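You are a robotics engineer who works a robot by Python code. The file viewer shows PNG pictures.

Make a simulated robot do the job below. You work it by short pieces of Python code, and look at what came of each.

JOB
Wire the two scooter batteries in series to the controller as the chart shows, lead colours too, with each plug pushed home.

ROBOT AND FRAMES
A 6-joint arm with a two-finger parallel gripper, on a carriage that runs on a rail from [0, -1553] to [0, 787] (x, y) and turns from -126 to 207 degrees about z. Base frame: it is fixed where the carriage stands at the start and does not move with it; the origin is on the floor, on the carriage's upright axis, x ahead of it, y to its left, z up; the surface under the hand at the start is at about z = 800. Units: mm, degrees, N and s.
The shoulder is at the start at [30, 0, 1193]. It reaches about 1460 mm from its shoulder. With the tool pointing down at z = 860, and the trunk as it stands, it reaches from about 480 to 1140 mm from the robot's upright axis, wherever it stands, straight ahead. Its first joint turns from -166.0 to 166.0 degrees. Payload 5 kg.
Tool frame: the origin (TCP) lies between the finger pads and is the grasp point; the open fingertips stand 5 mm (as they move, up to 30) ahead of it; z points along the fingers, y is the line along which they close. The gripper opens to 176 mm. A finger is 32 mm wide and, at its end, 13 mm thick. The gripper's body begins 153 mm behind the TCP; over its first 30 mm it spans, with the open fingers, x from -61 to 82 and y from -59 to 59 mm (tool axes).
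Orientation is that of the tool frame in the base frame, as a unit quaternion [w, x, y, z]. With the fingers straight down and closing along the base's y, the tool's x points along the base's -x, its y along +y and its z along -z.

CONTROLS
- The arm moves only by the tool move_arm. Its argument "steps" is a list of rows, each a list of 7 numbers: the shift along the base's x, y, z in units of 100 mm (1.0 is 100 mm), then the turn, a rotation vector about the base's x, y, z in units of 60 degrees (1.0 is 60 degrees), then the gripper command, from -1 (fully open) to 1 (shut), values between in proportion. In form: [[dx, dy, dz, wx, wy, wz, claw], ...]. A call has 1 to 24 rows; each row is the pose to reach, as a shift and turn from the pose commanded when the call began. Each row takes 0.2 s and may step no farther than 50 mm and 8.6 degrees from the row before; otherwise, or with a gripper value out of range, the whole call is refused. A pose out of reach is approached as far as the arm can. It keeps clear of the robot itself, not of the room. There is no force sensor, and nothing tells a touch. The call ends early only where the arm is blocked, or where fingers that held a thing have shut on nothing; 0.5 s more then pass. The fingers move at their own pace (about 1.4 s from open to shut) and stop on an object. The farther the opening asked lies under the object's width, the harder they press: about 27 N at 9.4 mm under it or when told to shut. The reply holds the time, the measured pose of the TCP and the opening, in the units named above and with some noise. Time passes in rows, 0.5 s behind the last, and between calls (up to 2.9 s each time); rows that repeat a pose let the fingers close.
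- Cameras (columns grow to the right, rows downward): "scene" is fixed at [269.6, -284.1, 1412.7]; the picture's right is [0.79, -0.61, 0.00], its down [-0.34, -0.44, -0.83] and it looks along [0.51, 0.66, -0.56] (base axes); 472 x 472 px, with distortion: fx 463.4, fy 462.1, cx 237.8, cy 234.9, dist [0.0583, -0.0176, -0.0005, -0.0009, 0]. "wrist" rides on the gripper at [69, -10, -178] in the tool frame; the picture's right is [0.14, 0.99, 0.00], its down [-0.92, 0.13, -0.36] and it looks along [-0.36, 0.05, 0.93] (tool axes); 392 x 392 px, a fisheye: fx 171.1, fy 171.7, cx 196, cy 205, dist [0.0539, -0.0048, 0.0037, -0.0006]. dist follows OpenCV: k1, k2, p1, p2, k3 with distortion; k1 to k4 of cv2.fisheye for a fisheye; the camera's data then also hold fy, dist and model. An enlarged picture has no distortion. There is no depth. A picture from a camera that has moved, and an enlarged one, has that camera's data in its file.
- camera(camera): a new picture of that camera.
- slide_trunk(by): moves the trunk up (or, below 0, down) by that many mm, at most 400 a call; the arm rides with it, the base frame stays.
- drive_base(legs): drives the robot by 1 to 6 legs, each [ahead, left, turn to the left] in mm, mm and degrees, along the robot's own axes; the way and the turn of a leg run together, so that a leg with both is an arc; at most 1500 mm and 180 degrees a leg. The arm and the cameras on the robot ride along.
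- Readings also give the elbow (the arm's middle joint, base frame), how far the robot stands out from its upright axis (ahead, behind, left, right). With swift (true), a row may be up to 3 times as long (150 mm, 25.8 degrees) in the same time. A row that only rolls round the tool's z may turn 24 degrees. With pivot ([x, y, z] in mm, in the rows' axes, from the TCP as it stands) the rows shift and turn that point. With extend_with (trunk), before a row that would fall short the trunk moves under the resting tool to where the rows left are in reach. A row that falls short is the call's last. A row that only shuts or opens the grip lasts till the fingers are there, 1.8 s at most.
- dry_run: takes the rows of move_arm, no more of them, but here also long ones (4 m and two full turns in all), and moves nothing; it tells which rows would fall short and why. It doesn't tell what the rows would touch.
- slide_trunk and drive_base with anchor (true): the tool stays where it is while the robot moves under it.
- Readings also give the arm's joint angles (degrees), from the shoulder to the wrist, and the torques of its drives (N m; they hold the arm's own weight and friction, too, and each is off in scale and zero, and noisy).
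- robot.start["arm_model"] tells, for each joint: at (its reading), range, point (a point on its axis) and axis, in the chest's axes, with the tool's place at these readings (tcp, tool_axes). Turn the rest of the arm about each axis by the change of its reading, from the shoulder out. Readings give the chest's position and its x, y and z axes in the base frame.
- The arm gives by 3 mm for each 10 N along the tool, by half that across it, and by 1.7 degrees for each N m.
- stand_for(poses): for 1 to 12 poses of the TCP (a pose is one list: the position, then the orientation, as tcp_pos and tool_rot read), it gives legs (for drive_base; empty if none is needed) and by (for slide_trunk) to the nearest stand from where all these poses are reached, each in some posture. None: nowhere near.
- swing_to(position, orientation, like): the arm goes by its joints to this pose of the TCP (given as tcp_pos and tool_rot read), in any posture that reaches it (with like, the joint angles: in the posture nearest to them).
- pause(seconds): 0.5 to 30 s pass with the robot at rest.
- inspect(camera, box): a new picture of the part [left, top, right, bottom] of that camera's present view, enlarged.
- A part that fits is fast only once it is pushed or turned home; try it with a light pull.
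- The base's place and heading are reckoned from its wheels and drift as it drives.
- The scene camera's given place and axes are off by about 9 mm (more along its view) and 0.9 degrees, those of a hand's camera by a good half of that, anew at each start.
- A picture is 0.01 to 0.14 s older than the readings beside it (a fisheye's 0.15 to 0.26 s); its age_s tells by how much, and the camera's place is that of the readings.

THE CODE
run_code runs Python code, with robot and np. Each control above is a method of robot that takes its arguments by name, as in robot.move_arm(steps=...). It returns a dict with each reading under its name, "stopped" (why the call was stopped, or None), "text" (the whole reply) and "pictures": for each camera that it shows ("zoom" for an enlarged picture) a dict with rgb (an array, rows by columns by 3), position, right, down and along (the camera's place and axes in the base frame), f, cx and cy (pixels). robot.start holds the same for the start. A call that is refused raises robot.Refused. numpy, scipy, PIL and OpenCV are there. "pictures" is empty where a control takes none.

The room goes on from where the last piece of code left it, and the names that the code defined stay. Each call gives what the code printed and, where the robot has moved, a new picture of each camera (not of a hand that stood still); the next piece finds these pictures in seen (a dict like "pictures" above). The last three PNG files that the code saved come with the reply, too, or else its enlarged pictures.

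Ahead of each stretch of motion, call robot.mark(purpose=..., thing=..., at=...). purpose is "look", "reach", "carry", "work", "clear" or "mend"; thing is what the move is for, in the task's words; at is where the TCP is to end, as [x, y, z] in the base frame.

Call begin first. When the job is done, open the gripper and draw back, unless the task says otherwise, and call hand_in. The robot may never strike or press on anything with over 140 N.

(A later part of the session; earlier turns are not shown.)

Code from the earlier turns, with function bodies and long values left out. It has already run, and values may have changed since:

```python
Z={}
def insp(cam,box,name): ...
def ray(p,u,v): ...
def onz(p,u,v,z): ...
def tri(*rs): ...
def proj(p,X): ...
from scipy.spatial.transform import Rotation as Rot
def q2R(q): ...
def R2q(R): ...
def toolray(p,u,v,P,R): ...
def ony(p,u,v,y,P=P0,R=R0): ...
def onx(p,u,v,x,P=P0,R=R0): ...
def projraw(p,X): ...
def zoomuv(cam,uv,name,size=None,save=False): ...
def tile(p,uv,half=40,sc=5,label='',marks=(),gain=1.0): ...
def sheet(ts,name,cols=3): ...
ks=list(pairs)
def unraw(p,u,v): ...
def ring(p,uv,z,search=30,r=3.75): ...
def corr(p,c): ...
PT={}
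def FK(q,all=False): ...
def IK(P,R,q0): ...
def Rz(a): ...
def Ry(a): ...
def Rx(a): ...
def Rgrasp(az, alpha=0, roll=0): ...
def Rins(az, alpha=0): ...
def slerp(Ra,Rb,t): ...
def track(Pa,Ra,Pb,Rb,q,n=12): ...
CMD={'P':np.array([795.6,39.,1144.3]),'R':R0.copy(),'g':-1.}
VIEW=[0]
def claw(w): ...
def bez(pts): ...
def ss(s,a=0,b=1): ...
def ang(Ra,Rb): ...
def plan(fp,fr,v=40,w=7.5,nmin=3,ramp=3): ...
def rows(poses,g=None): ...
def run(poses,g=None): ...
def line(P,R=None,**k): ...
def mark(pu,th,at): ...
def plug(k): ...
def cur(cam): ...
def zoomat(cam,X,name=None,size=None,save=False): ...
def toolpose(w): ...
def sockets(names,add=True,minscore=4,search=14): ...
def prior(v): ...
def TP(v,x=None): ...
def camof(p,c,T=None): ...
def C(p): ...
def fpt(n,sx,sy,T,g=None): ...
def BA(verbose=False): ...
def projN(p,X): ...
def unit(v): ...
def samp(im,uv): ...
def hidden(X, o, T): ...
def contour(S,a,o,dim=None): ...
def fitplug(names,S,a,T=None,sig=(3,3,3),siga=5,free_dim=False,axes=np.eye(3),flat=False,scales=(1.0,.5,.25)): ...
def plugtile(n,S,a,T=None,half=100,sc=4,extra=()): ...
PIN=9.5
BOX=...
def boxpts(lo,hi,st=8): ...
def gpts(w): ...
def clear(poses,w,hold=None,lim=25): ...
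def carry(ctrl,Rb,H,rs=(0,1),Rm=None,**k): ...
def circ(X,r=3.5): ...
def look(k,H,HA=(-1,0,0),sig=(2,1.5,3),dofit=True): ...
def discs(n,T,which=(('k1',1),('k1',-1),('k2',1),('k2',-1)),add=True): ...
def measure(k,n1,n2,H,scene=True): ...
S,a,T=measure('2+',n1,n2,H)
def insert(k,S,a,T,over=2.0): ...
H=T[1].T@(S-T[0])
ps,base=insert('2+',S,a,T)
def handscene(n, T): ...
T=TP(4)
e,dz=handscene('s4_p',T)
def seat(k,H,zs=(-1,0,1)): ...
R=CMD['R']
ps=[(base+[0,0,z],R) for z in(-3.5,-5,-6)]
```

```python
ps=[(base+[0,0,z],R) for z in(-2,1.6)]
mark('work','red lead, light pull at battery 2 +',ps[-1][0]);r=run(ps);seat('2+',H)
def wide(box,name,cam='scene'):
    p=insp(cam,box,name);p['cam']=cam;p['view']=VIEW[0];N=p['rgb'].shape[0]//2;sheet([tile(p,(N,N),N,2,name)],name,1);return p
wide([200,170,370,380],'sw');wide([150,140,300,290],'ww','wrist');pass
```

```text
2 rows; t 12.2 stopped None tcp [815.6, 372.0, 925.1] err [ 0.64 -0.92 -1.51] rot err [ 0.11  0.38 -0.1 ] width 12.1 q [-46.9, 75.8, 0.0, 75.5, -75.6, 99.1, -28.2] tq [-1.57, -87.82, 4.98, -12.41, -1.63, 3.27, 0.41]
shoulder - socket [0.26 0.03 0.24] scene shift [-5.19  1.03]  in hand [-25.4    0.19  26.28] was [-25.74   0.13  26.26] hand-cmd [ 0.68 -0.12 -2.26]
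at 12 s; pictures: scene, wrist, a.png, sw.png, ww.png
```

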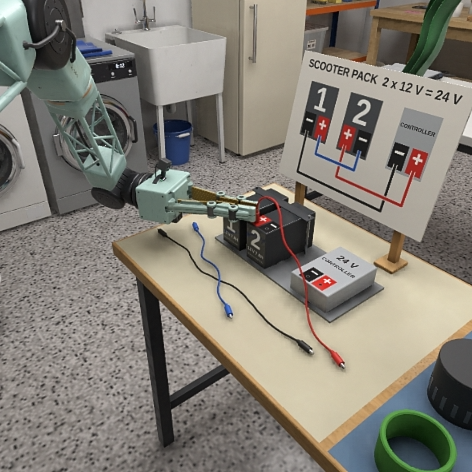

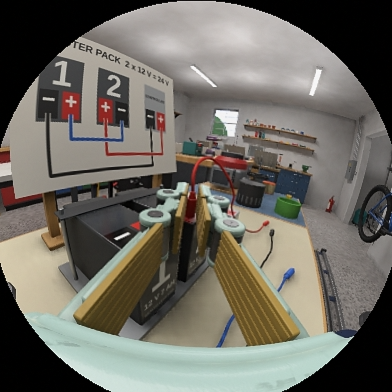

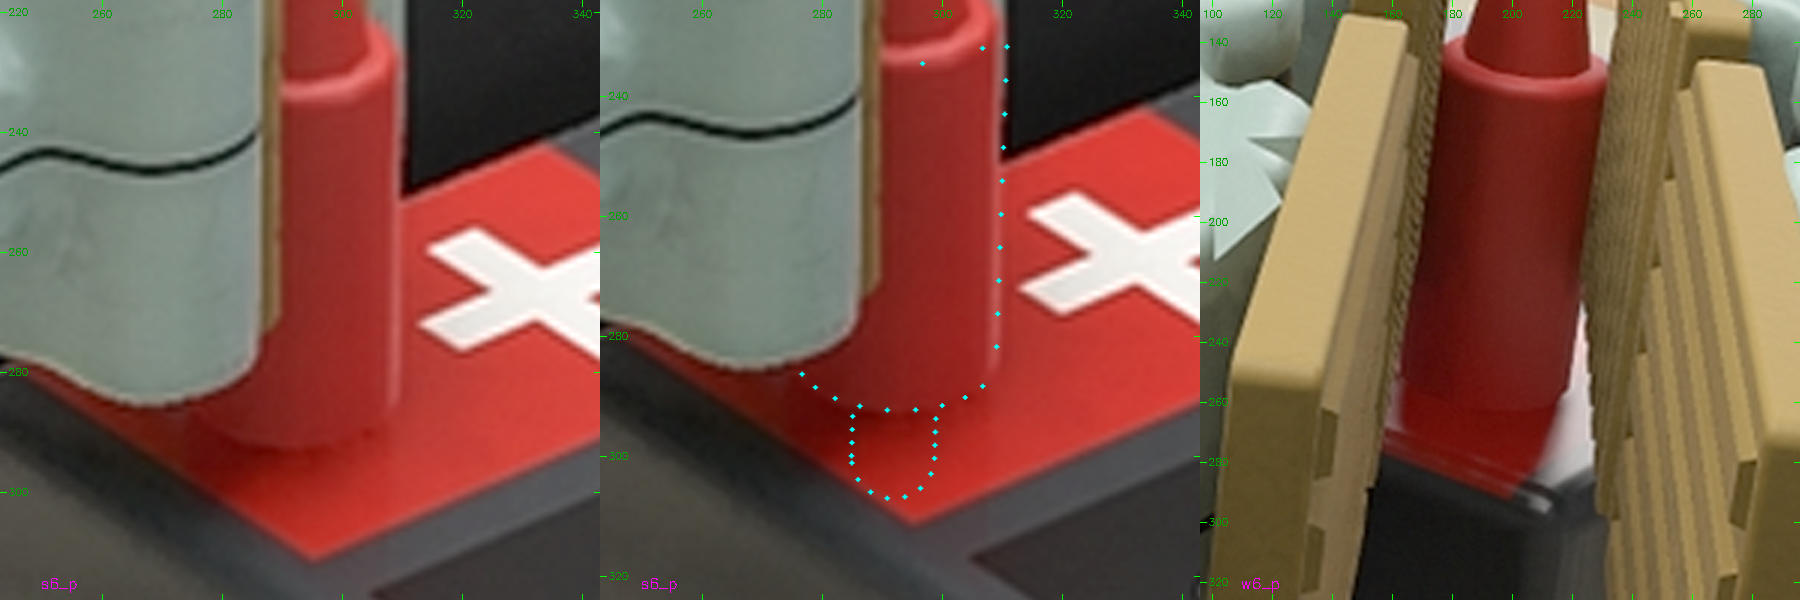

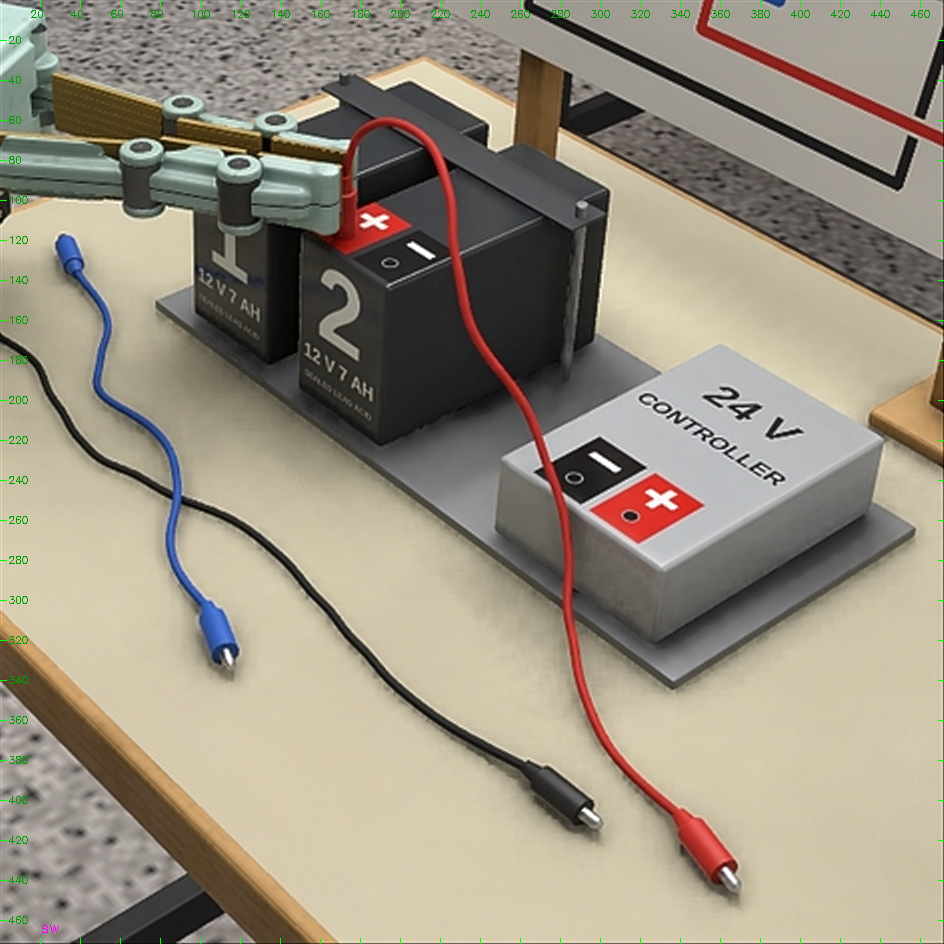

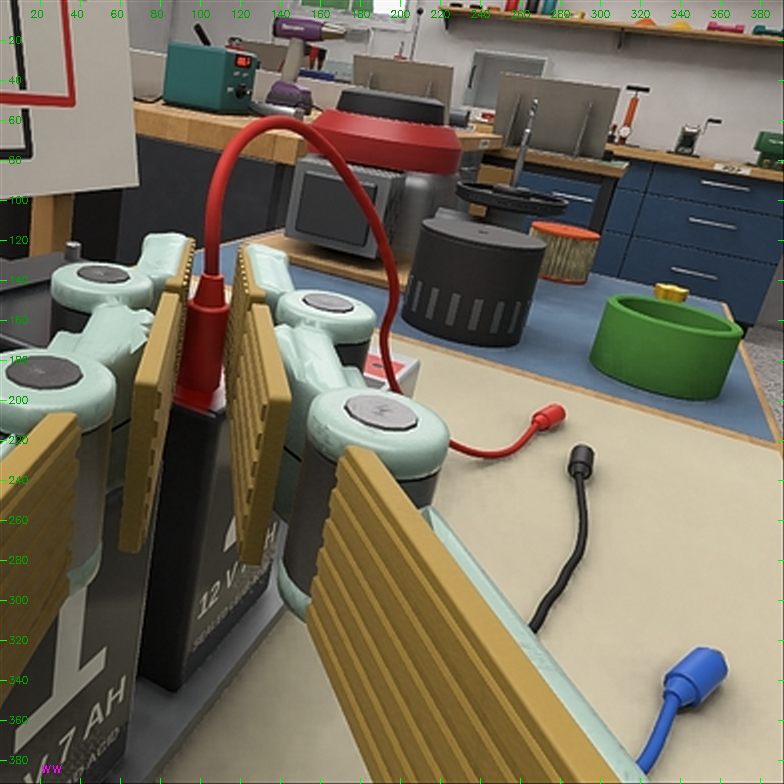

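```python
def curve3(n1,p1,n2,p2,sc=2):
    c1,c2=C(n1),C(n2);p2=np.array(p2,float)/sc;t=np.linspace(0,len(p2)-1,400);p2=np.c_[np.interp(t,range(len(p2)),p2[:,0]),np.interp(t,range(len(p2)),p2[:,1])];j0=0
    for uv in np.array(p1,float)/sc:
        rs=[tri(ray(c1,*uv),ray(c2,*q)) for q in p2];e=np.array([r[1][0] for r in rs])
        print(uv,[rs[j][0].round() for j in range(1,399) if e[j]<=e[j-1] and e[j]<e[j+1] and e[j]<1.5])
curve3('sw',[(354,145),(385,122),(425,140),(447,185),(455,250),(470,320),(515,390),(545,455),(580,690),(620,765),(680,815)],'ww',[(212,275),(214,215),(228,160),(255,128),(285,122),(320,140),(360,190),(385,240),(392,290),(385,330),(388,365),(398,392),(420,425),(450,444),(485,455),(515,448),(535,425)])
c=C('sw');print('red R',onz(c,366,441,805),onz(c,340,408,805))
for k in ks[6:]:print(k,PT['P'+k],plug(k))
def release_to(Rg,Ph,back=22,up=45,w=26,rs=(.12,.92),mid=None,Rm=None,**k):
    P1=base+[0,0,0];Ra=CMD['R'].copy();z=Ra[:,2]
    ctrl=[P1,P1-back*2*z,P1-back*3*z+[0,0,up]]+([np.array(m,float) for m in mid] if mid else [])+[Ph-70*Rg[:,2],Ph];f=bez(ctrl)
    def fr(s):
        t=np.clip((s-rs[0])/(rs[1]-rs[0]),0,1);t=.5*t+.5*ss(t)
        return slerp(Ra,Rg,t) if Rm is None else slerp(slerp(Ra,Rm,t),slerp(Rm,Rg,t),t)
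    ps=[(P1,Ra),(P1,Ra)]+plan(f,fr,**k);return ps,[1.0]+[claw(w)]*(len(ps)-1)
gp,az,d=plug('blutipL');Rg=Rgrasp(az);Pg=gp-1.5*d-24.5*Rg[:,2];Ph=Pg-25*Rg[:,2]
ps,gs=release_to(Rg,Ph,up=15);clear(ps,26)
```

```text
[177.   72.5] [array([832., 348., 947.]), array([811., 324., 965.])]
[192.5  61. ] [array([835., 330., 966.]), array([828., 322., 972.])]
[212.5  70. ] [array([847., 315., 959.]), array([833., 301., 970.])]
[223.5  92.5] [array([854., 307., 937.]), array([826., 278., 960.])]
[227.5 125. ] [array([815., 259., 939.])]
[235. 160.] [array([809., 241., 914.])]
[257.5 195. ] [array([814., 215., 889.])]
[272.5 227.5] [array([814., 194., 865.])]
[290. 345.] [array([770., 122., 805.])]
[310.  382.5] [array([756.,  85., 799.])]
[340.  407.5] [array([769.,  62., 781.])]
red R [740.36  13.49 805.  ] [749.84  48.28 805.  ]
redtipR [732.92 -61.02 804.63] (array([735.82, -30.16, 804.73]), np.float64(-95.37898670589354), array([-0.09, -1.  , -0.  ]))
blktipR [721.57  66.08 804.66] (array([720.81,  97.03, 804.73]), np.float64(-88.60103159429259), array([ 0.02, -1.  , -0.  ]))
blutipR [662.92 225.76 804.77] (array([675.31, 254.54, 804.73]), np.float64(-113.28615481424269), array([-0.4 , -0.92,  0.  ]))
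redtipL [780.29 419.62 804.79] (array([777.32, 388.83, 804.78]), np.float64(84.48264331616656), array([0.1, 1. , 0. ]))
blktipL [713.87 589.18 804.8 ] (array([714.43, 557.57, 804.7 ]), np.float64(91.00005144118856), array([-0.02,  1.  ,  0.  ]))
blutipL [801.81 560.37 804.75] (array([790.33, 531.52, 804.7 ]), np.float64(68.29752202187656), array([0.37, 0.93, 0.  ]))
19 rows {('fing', 'bat1'): (-2.3, 9), ('fing', 'bat2'): (8.4, 0), ('fing', 'table'): (24.9, 18)} 
 q end [-34.93  57.84   0.    79.28   0.    42.89 -33.36] min q5 43.0 max step [1.57 1.74 0.   2.4  6.94 5.91 2.97]
every row is in reach
at 12 s; pictures: scene, wrist
```

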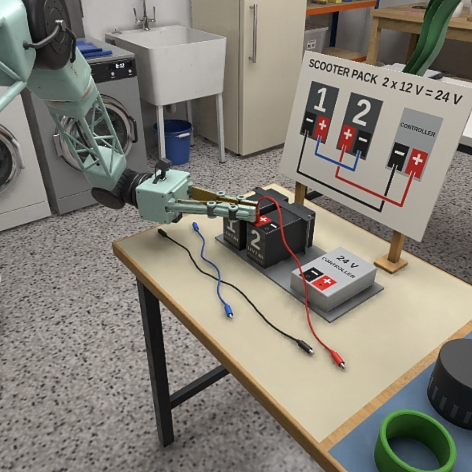

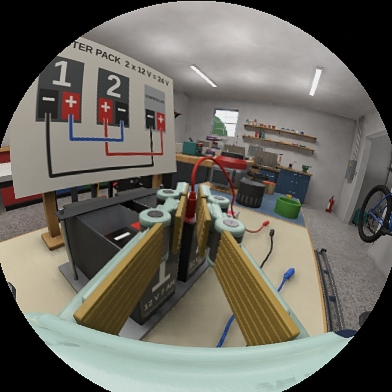

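```python
BOX.update({'bat1':([814,387,799],[966,454,899.5]),'bat2':([814,299,799],[966,366,899.5]),'ctrl':([811,120,799],[962,223,849]),'table':([600,-900,700],[1200,616,798.8]),'plate':([805,101,799],[975,474,804])})
ps,gs=release_to(Rg,Ph,up=25,mid=[(765,500,965)]);clear(ps,26)
```

```text
19 rows {('fing', 'bat1'): (6.7, 0), ('fing', 'bat2'): (9.8, 0)} 
 q end [-34.93  57.84   0.    79.28   0.    42.89 -33.36] min q5 43.0 max step [1.84 1.9  0.   2.59 7.05 6.46 3.24]
every row is in reach
at 12 s; pictures: scene, wrist
```

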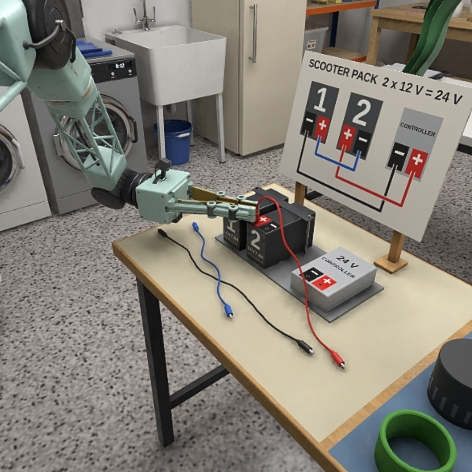

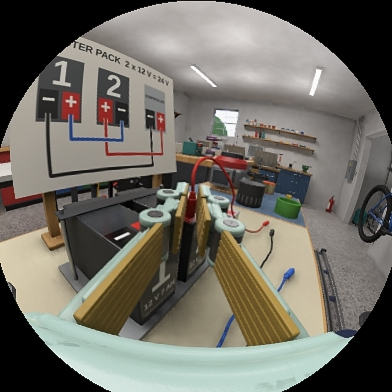

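```python
mark('clear','red lead, plug in battery 2 +',ps[1][0]);r=run(ps[:2],gs[:2])
mark('reach','blue lead, plug for battery 1 +',Pg);r=run(ps[2:],gs[2:])
def lying(S,d,cams=('scene','wrist'),sig=(3,3,2),siga=5,scales=(1.0,.5,.25)):
    T=TP(VIEW[0]);ns=[zoomat(c,S-10*d+([0,0,25] if c=='scene' else 0),'g') for c in cams]
    if 'scene' in cams:
        try:print('hand in scene',handscene(zoomat('scene',T[0]-40*T[1][:,2],'h'),T))
        except Exception as ex:print(ex)
    S,a=fitplug(ns,S,d,T,sig=sig,siga=siga,flat=True,scales=scales)
    print('shoulder',S,'az',np.degrees(np.arctan2(a[1],a[0])).round(1),'in tool',T[1].T@(S-T[0]),T[1].T@a,'hand-cmd',T[0]-CMD['P'])
    sheet([plugtile(n,S,a,T,110,3) for n in ns],'a',2);return S,a,T
S,a,T=lying(gp+24*d,d)
```

```text
2 rows; t 12.9 stopped None tcp [816.1, 372.7, 923.5] err [ 1.14 -0.22 -1.51] rot err [-0.24 -0.07 -0.2 ] width 26.4 q [-46.9, 75.9, 0.0, 75.3, -75.7, 99.4, -28.0] tq [0.05, -87.31, 4.0, -10.72, -1.74, 2.77, 0.43]
17 rows; t 16.7 stopped None tcp [790.4, 529.7, 853.3] err [ 0.62 -0.43 -0.9 ] rot err [-0.09 -0.06  0.1 ] width 25.9 q [-34.9, 57.9, 0.0, 79.1, -0.1, 43.1, -33.4] tq [0.24, -86.27, 4.85, -17.05, -0.06, -0.43, 0.27]
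hand in scene (array([0.14, 1.73]), -0.8098596455224366)
shoulder [798.86 552.1  805.14] az 67.2 in tool [-23.19   0.5   48.61] [-1.   -0.02 -0.  ] hand-cmd [ 0.98  0.32 -0.42]
at 17 s; pictures: scene, wrist, a.png
```

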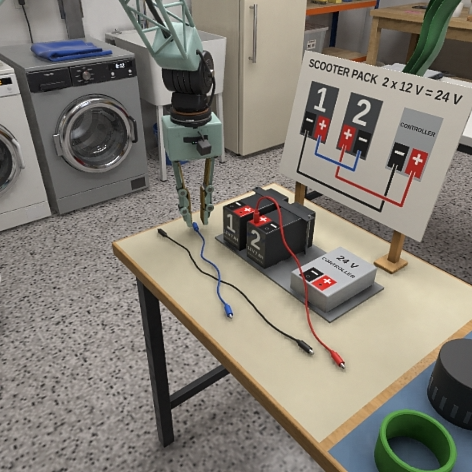

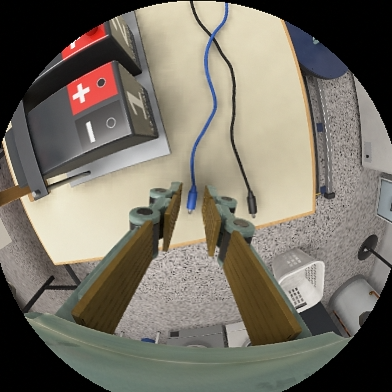

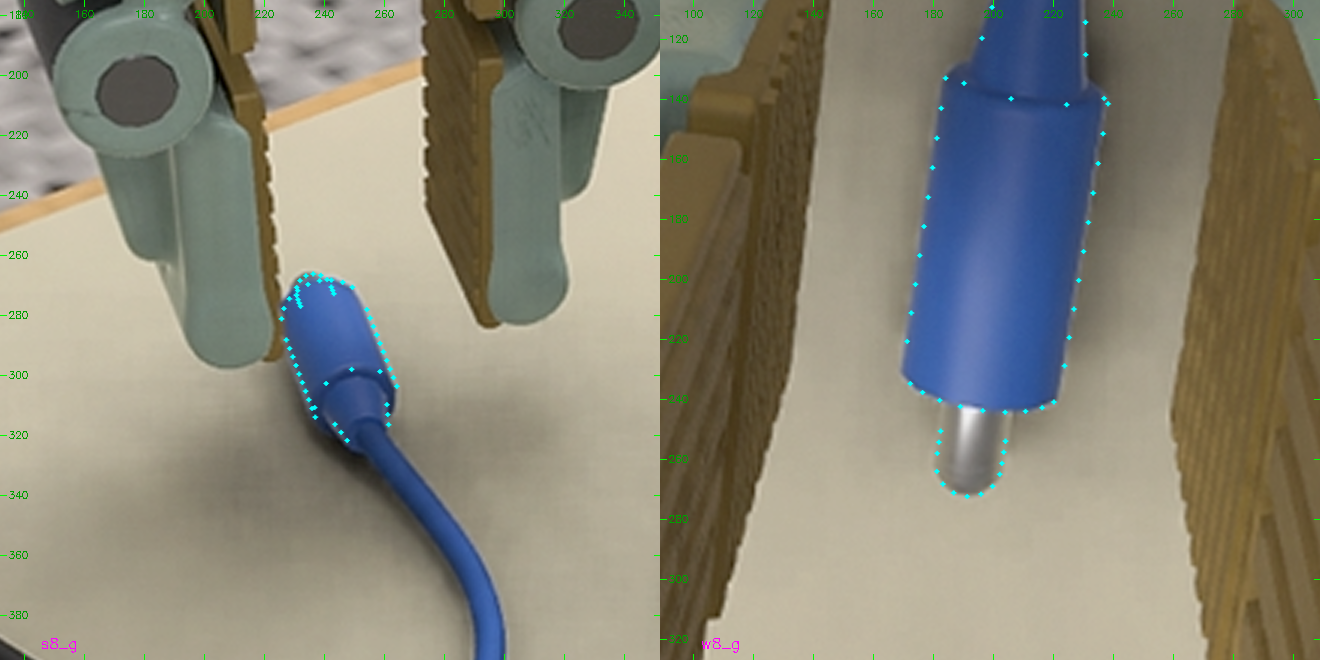

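```python
def grip(S,a,T,thing,Hx=-24.5,Hz=24.4,w=26):
    at=T[1].T@a;dy=np.degrees(np.arctan2(-at[1],-at[0]));dR=Rot.from_rotvec(np.radians(dy)*T[1][:,2]).as_matrix()
    Pt=S-dR@T[1]@np.array([Hx,0,Hz]);ps=line(CMD['P']+Pt-T[0],dR@CMD['R'],v=20);n=len(ps)
    mark('reach',thing,ps[-1][0]);r=run(ps+[ps[-1]],[claw(w)]*n+[1.0])
    T=TP(VIEW[0]);H=np.array([Hx,0,Hz]);n=zoomat('wrist',T[0]+T[1]@(H+[10,0,0]),'g')
    S2,a2=fitplug([n],T[0]+T[1]@H,-T[1][:,0],T,sig=(3,1,.2),axes=T[1],siga=2);H=T[1].T@(S2-T[0]);print('in hand',H,T[1].T@a2)
    sheet([plugtile(n,S2,a2,T,110,3)],'g',1)
    assert 10.5<r['width']<13.5
    return H
H=grip(S,a,T,'blue lead, plug for battery 1 +')
tgt=PT['1+']+[0,0,PIN+6]
ps=carry([(790,548,890),(765,480,945),tgt+[-15,5,40],tgt],Rins(-60),H,rs=(.04,.85))
clear(ps,12,H)
```

```text
4 rows; t 18.3 stopped None tcp [788.3, 529.7, 829.0] err [-0.08  0.46 -1.  ] rot err [-0.13  0.19 -0.14] width 11.9 q [-34.9, 59.4, 0.0, 79.3, 0.0, 41.5, -32.2] tq [0.55, -85.94, 5.57, -17.4, 0.2, -0.37, 0.27]
in hand [-27.05   0.12  24.37] [-1.    0.   -0.01]
17 rows {('fing', 'table'): (15.4, 0), ('plug', 'table'): (13.5, 0), ('plug', 'bat1'): (5.8, 16)} 
 q end [-49.01  76.27   0.    69.23 -74.15 100.64 -33.02] min q5 42.0 max step [1.83 1.76 0.   2.73 6.51 6.76 2.89]
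every row is in reach
at 18 s; pictures: scene, wrist, g.png
```

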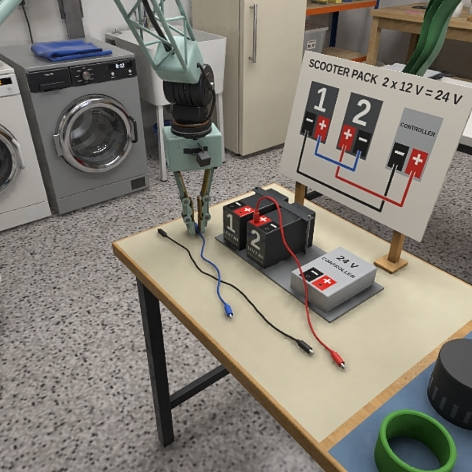

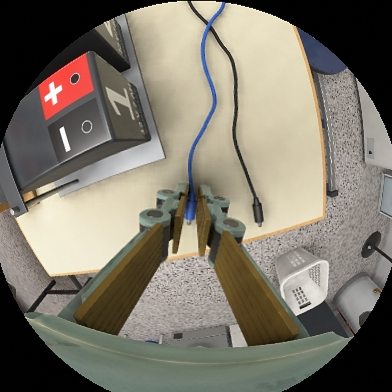

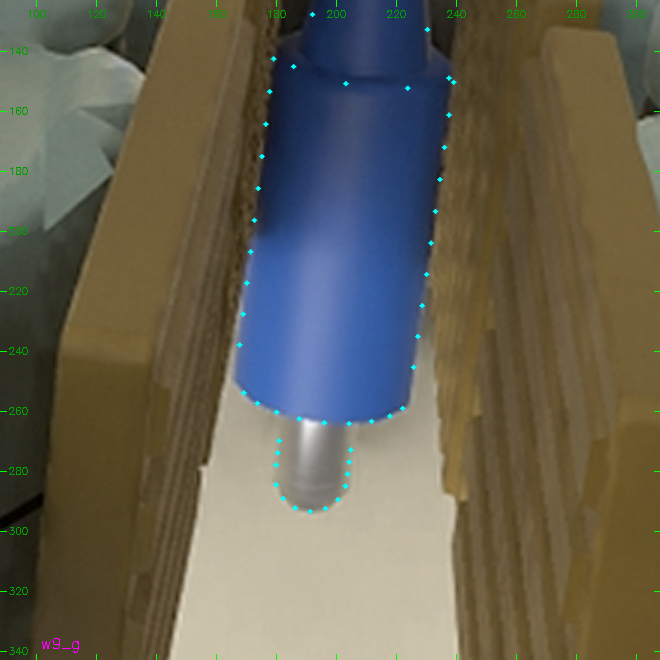

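```python
mark('carry','blue lead, plug for battery 1 +',ps[-1][0]);r=run(ps)
n1,n2=look('1+',H);S,a,T=measure('1+',n1,n2,H)
```

```text
17 rows; t 22.2 stopped None tcp [816.6, 426.2, 940.7] err [ 0.27  1.65 -1.12] rot err [-0.25  0.05  0.02] width 11.9 q [-49.0, 76.4, 0.0, 69.1, -74.2, 100.8, -33.1] tq [-1.37, -89.48, 6.24, -14.24, -2.03, 2.61, 0.37]
discs [('k1', 1, array([-3.26,  0.84,  0.94]), 0.49), ('k1', -1, array([-3.59,  1.75,  0.94]), 0.45), ('k2', 1, array([-2.84,  0.95,  0.96]), 0.46), ('k2', -1, array([-3.09,  1.65,  0.95]), 0.45)]
ring [182.73 307.85] 3.5148004222065334 4.947583226999726
cost 28.5 scene [  0.81  -1.99 -21.69   0.78   0.69   0.16] wrist [ 2.81  1.27 10.74  0.29  0.14  0.38] finger [ 16.71  17.93 -40.49  19.08 -90.58  15.19 -36.03  -1.41] view 10 [-0.19 -0.19 -0.29 -0.02 -0.    0.01 23.24 -0.07]
  1- [828.49 437.48 899.36] [0.42 0.49 0.38]
  1+ [828.5  403.54 899.35] [0.36 0.43 0.37]
  2+ [828.47 349.47 899.35] [0.32 0.35 0.37]
  2- [828.44 315.47 899.37] [0.32 0.34 0.38]
  c- [828.53 188.54 849.07] [0.4  0.42 0.49]
  c+ [828.59 154.66 849.06] [0.42 0.43 0.49]
[]
in hand [-26.95   0.04  23.62] [-1.   -0.   -0.01] axis [-0.  0. -1.] ball - socket [-0.36  1.16  7.44] shoulder - socket [-0.33  1.13 14.54] hand-cmd [ 0.09  0.7  -1.06]
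at 22 s; pictures: scene, wrist, b.png, a.png
```

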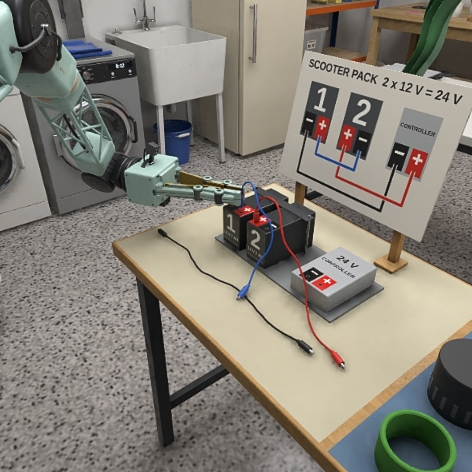

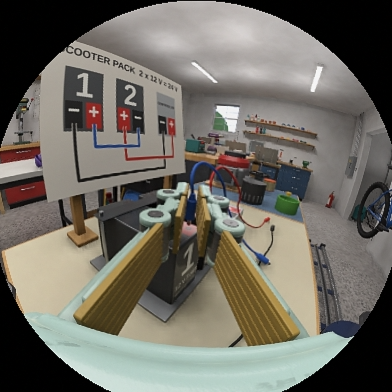

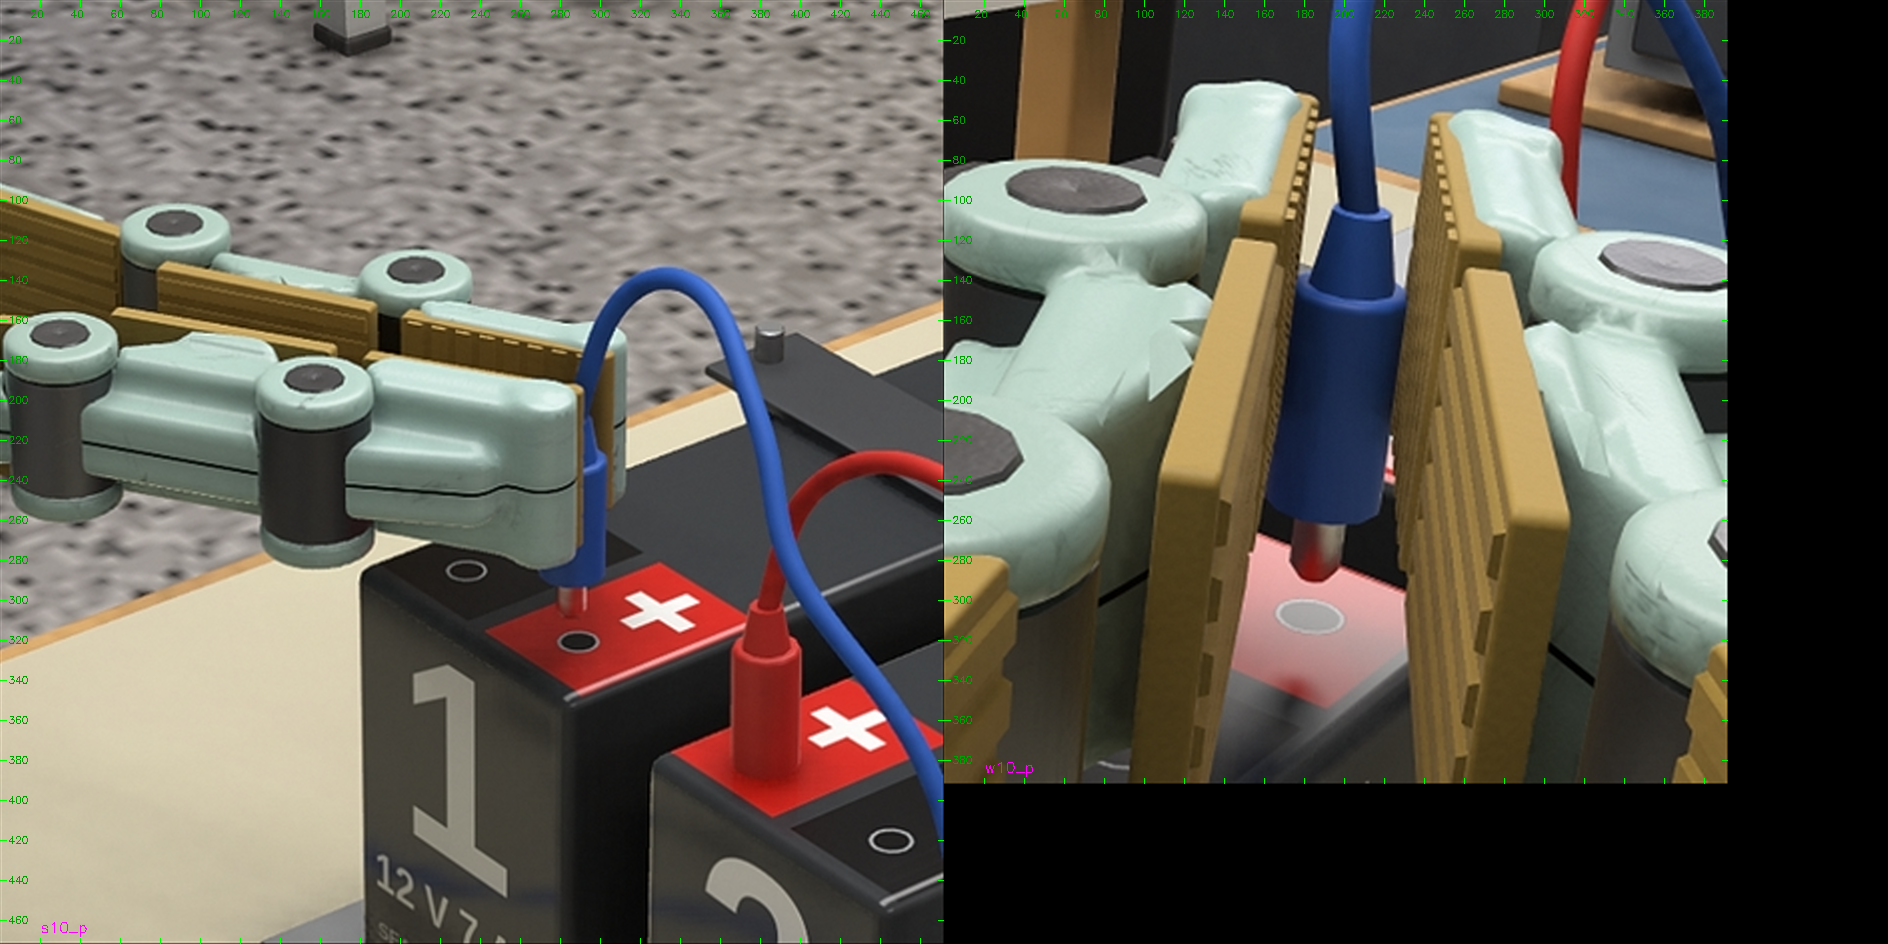

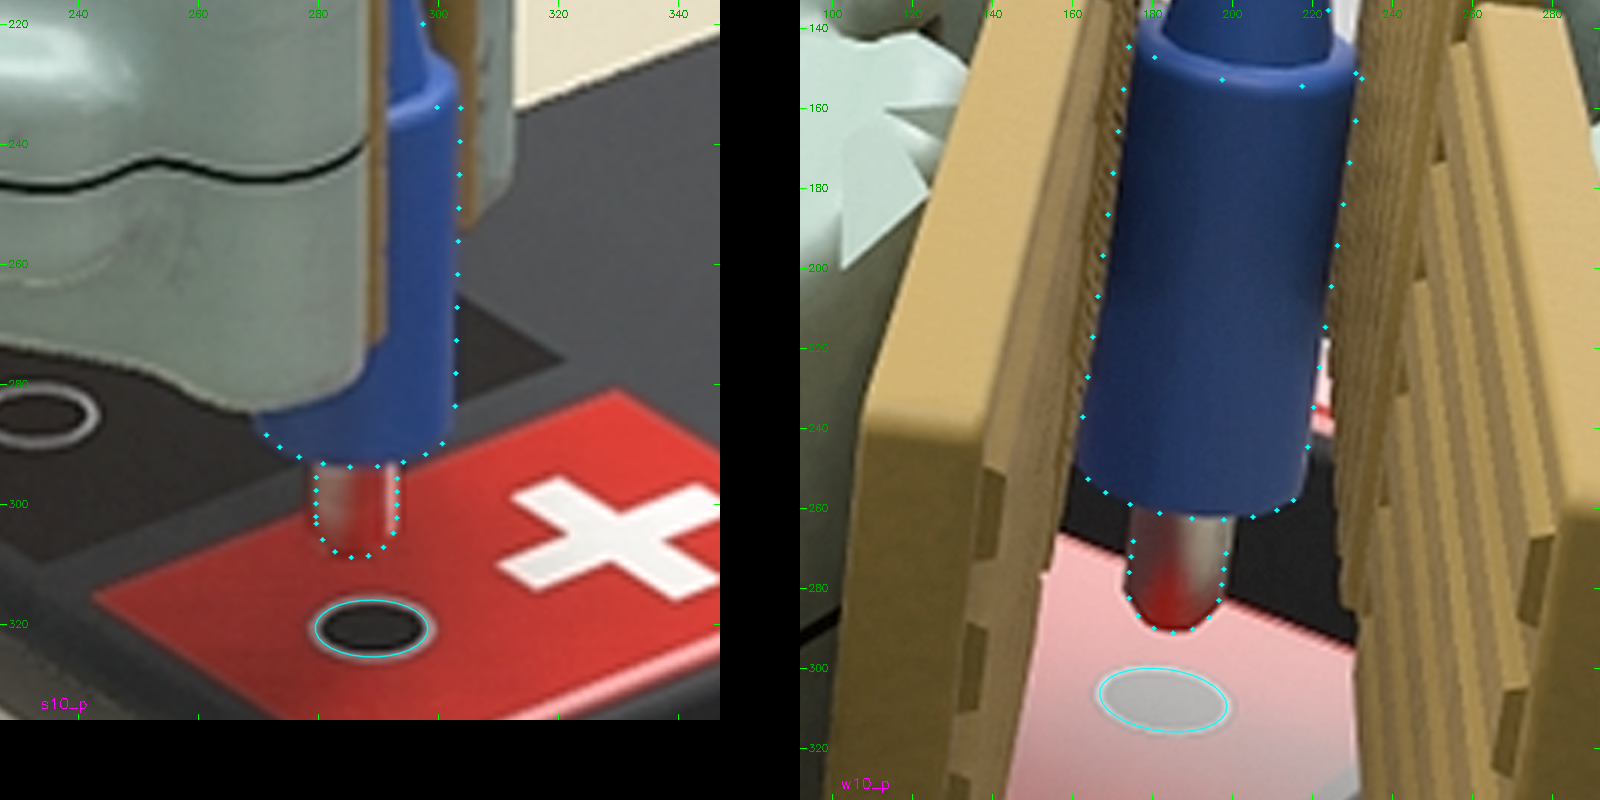

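```python
def insert(k,S,a,T,over=6.0):
    rv=np.cross(a,[0,0,-1]);dR=Rot.from_rotvec(.8*rv).as_matrix();R=dR@CMD['R'];B=S+4*a
    base=CMD['P']+(PT[k]-[0,0,4]-dR@(B-T[0])-T[0]);h=(S-PT[k])[2]
    hs=[max(h-2.5,11.5),10.,7,3.5,0,-3.5,-over]
    return [(base+[0,0,z],R) for z in hs],base
H=T[1].T@(S-T[0]);ps,base=insert('1+',S,a,T)
mark('work','blue lead, plug into battery 1 +',ps[-1][0]);r=run(ps);seat('1+',H)
```

```text
7 rows; t 23.7 stopped None tcp [816.2, 424.0, 926.3] err [-0.39  0.48  5.13] rot err [-0.48 -0.39 -0.09] width 11.9 q [-48.9, 77.9, 0.0, 68.1, -74.5, 101.2, -32.6] tq [-1.14, -76.71, 5.86, -11.24, 1.26, -1.74, 0.42]
shoulder - socket [ 0.05 -0.87  0.15] scene shift [-3.67  0.15]  in hand [-26.85   0.11  23.62] was [-26.95   0.04  23.62] hand-cmd [ 0.02 -0.    4.83]
at 24 s; pictures: scene, wrist, a.png
```

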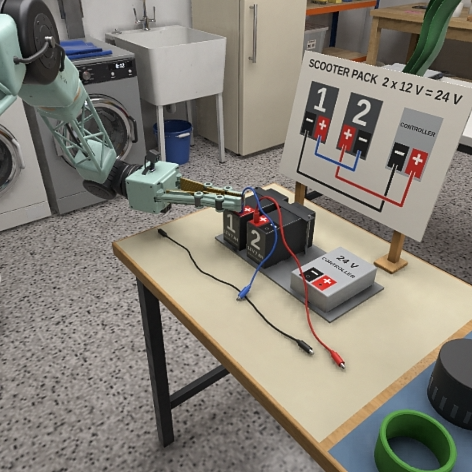

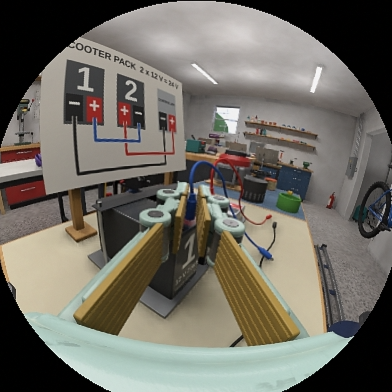

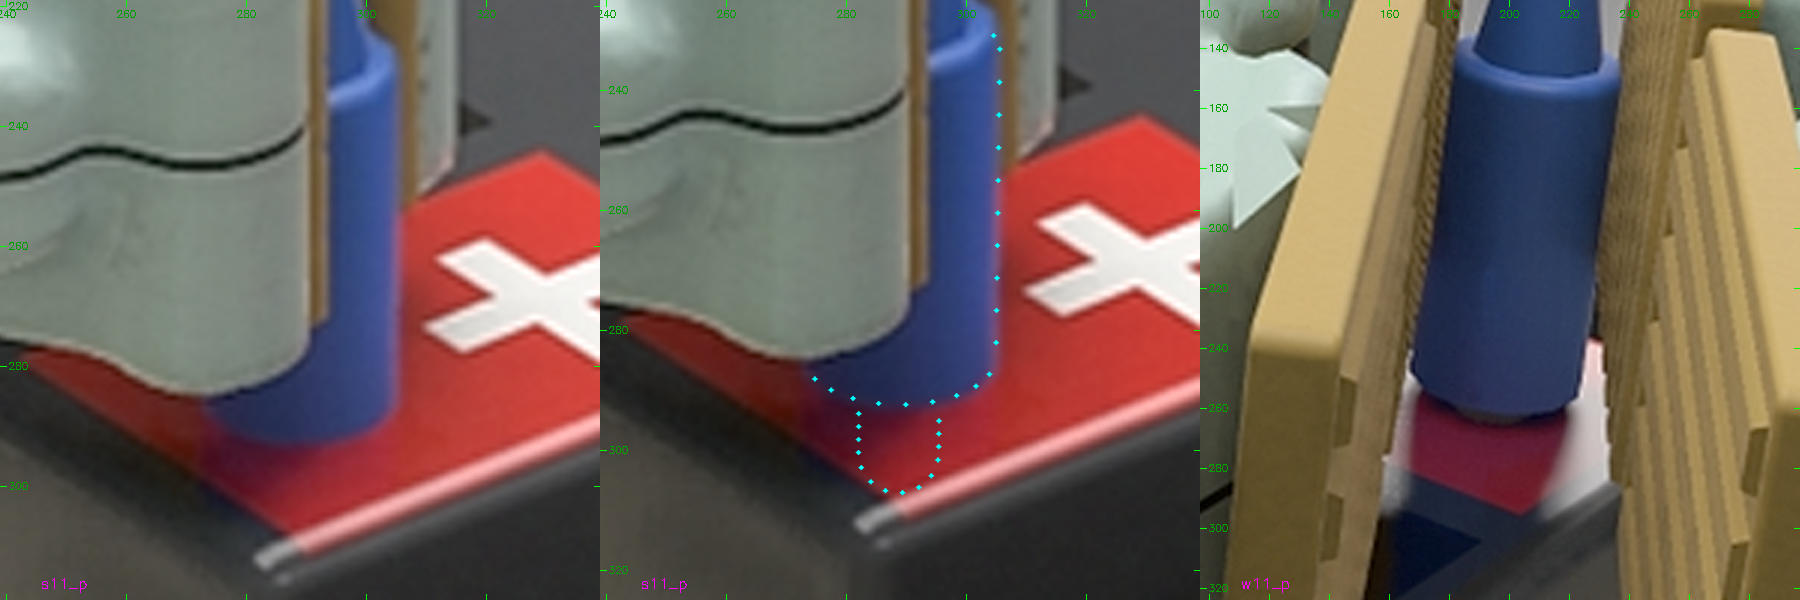

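```python
R=CMD['R'];ps=[(base+[0,.3,z],R) for z in(-7.3,-8.2)]
mark('work','blue lead, plug into battery 1 +',ps[-1][0]);r=run(ps);seat('1+',H)
```

```text
2 rows; t 24.3 stopped None tcp [816.3, 424.3, 925.2] err [-0.29  0.48  6.23] rot err [-0.59 -0.42 -0.2 ] width 11.9 q [-48.9, 78.2, 0.0, 67.6, -74.5, 101.5, -32.8] tq [-1.18, -72.08, 4.56, -10.59, 1.24, -3.83, 0.29]
shoulder - socket [-0.65 -0.62 -0.14] scene shift [-1.62 -0.78]  in hand [-26.62   0.17  23.61] was [-26.95   0.04  23.62] hand-cmd [-0.56  0.08  6.43]
at 24 s; pictures: scene, wrist, a.png
```

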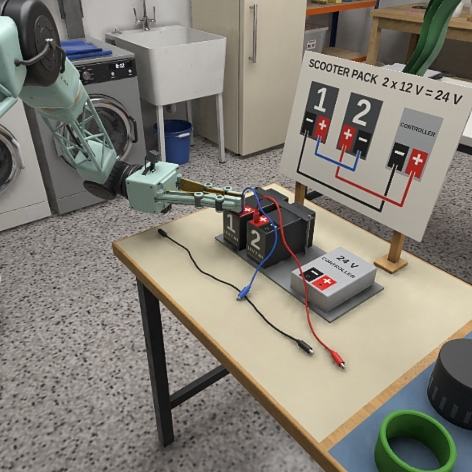

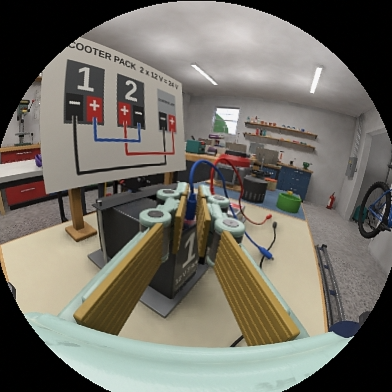

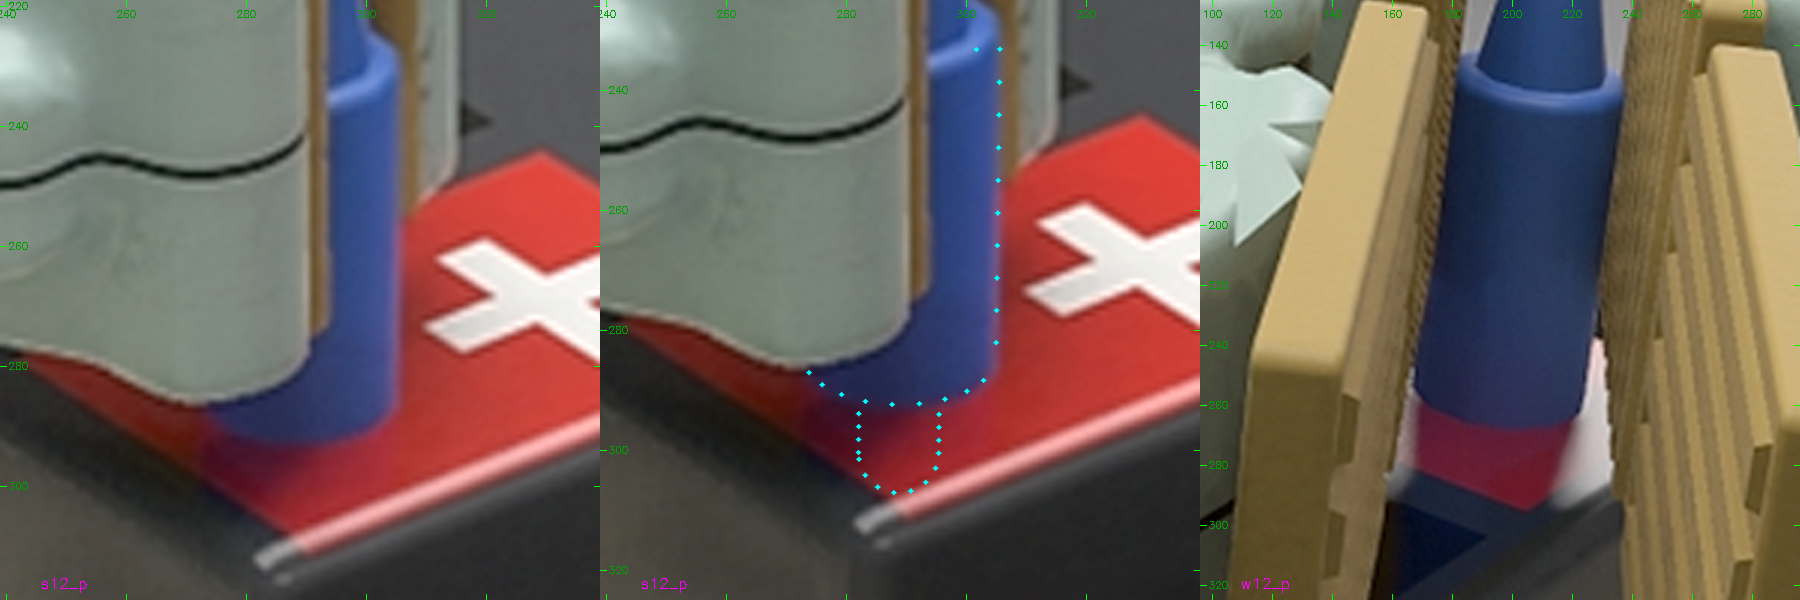

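```python
ps=[(base+[0,.3,z],R) for z in(-3,1.2)]
mark('work','blue lead, light pull at battery 1 +',ps[-1][0]);r=run(ps);seat('1+',H)
wide([205,245,283,323],'sw');wide([210,190,300,280],'ww','wrist');pass
```

```text
2 rows; t 25.0 stopped None tcp [816.8, 423.9, 925.6] err [ 0.21  0.08 -2.77] rot err [ 0.12  0.48 -0.2 ] width 11.9 q [-48.9, 77.5, 0.0, 68.4, -74.0, 100.5, -33.0] tq [0.2, -96.56, 5.37, -14.91, -4.17, 4.11, 0.34]
shoulder - socket [-0.18 -0.81  0.13] scene shift [-2.7  -1.78]  in hand [-26.23   0.16  23.63] was [-26.95   0.04  23.62] hand-cmd [ 0.25 -0.47 -2.63]
at 25 s; pictures: scene, wrist, a.png, sw.png, ww.png
```

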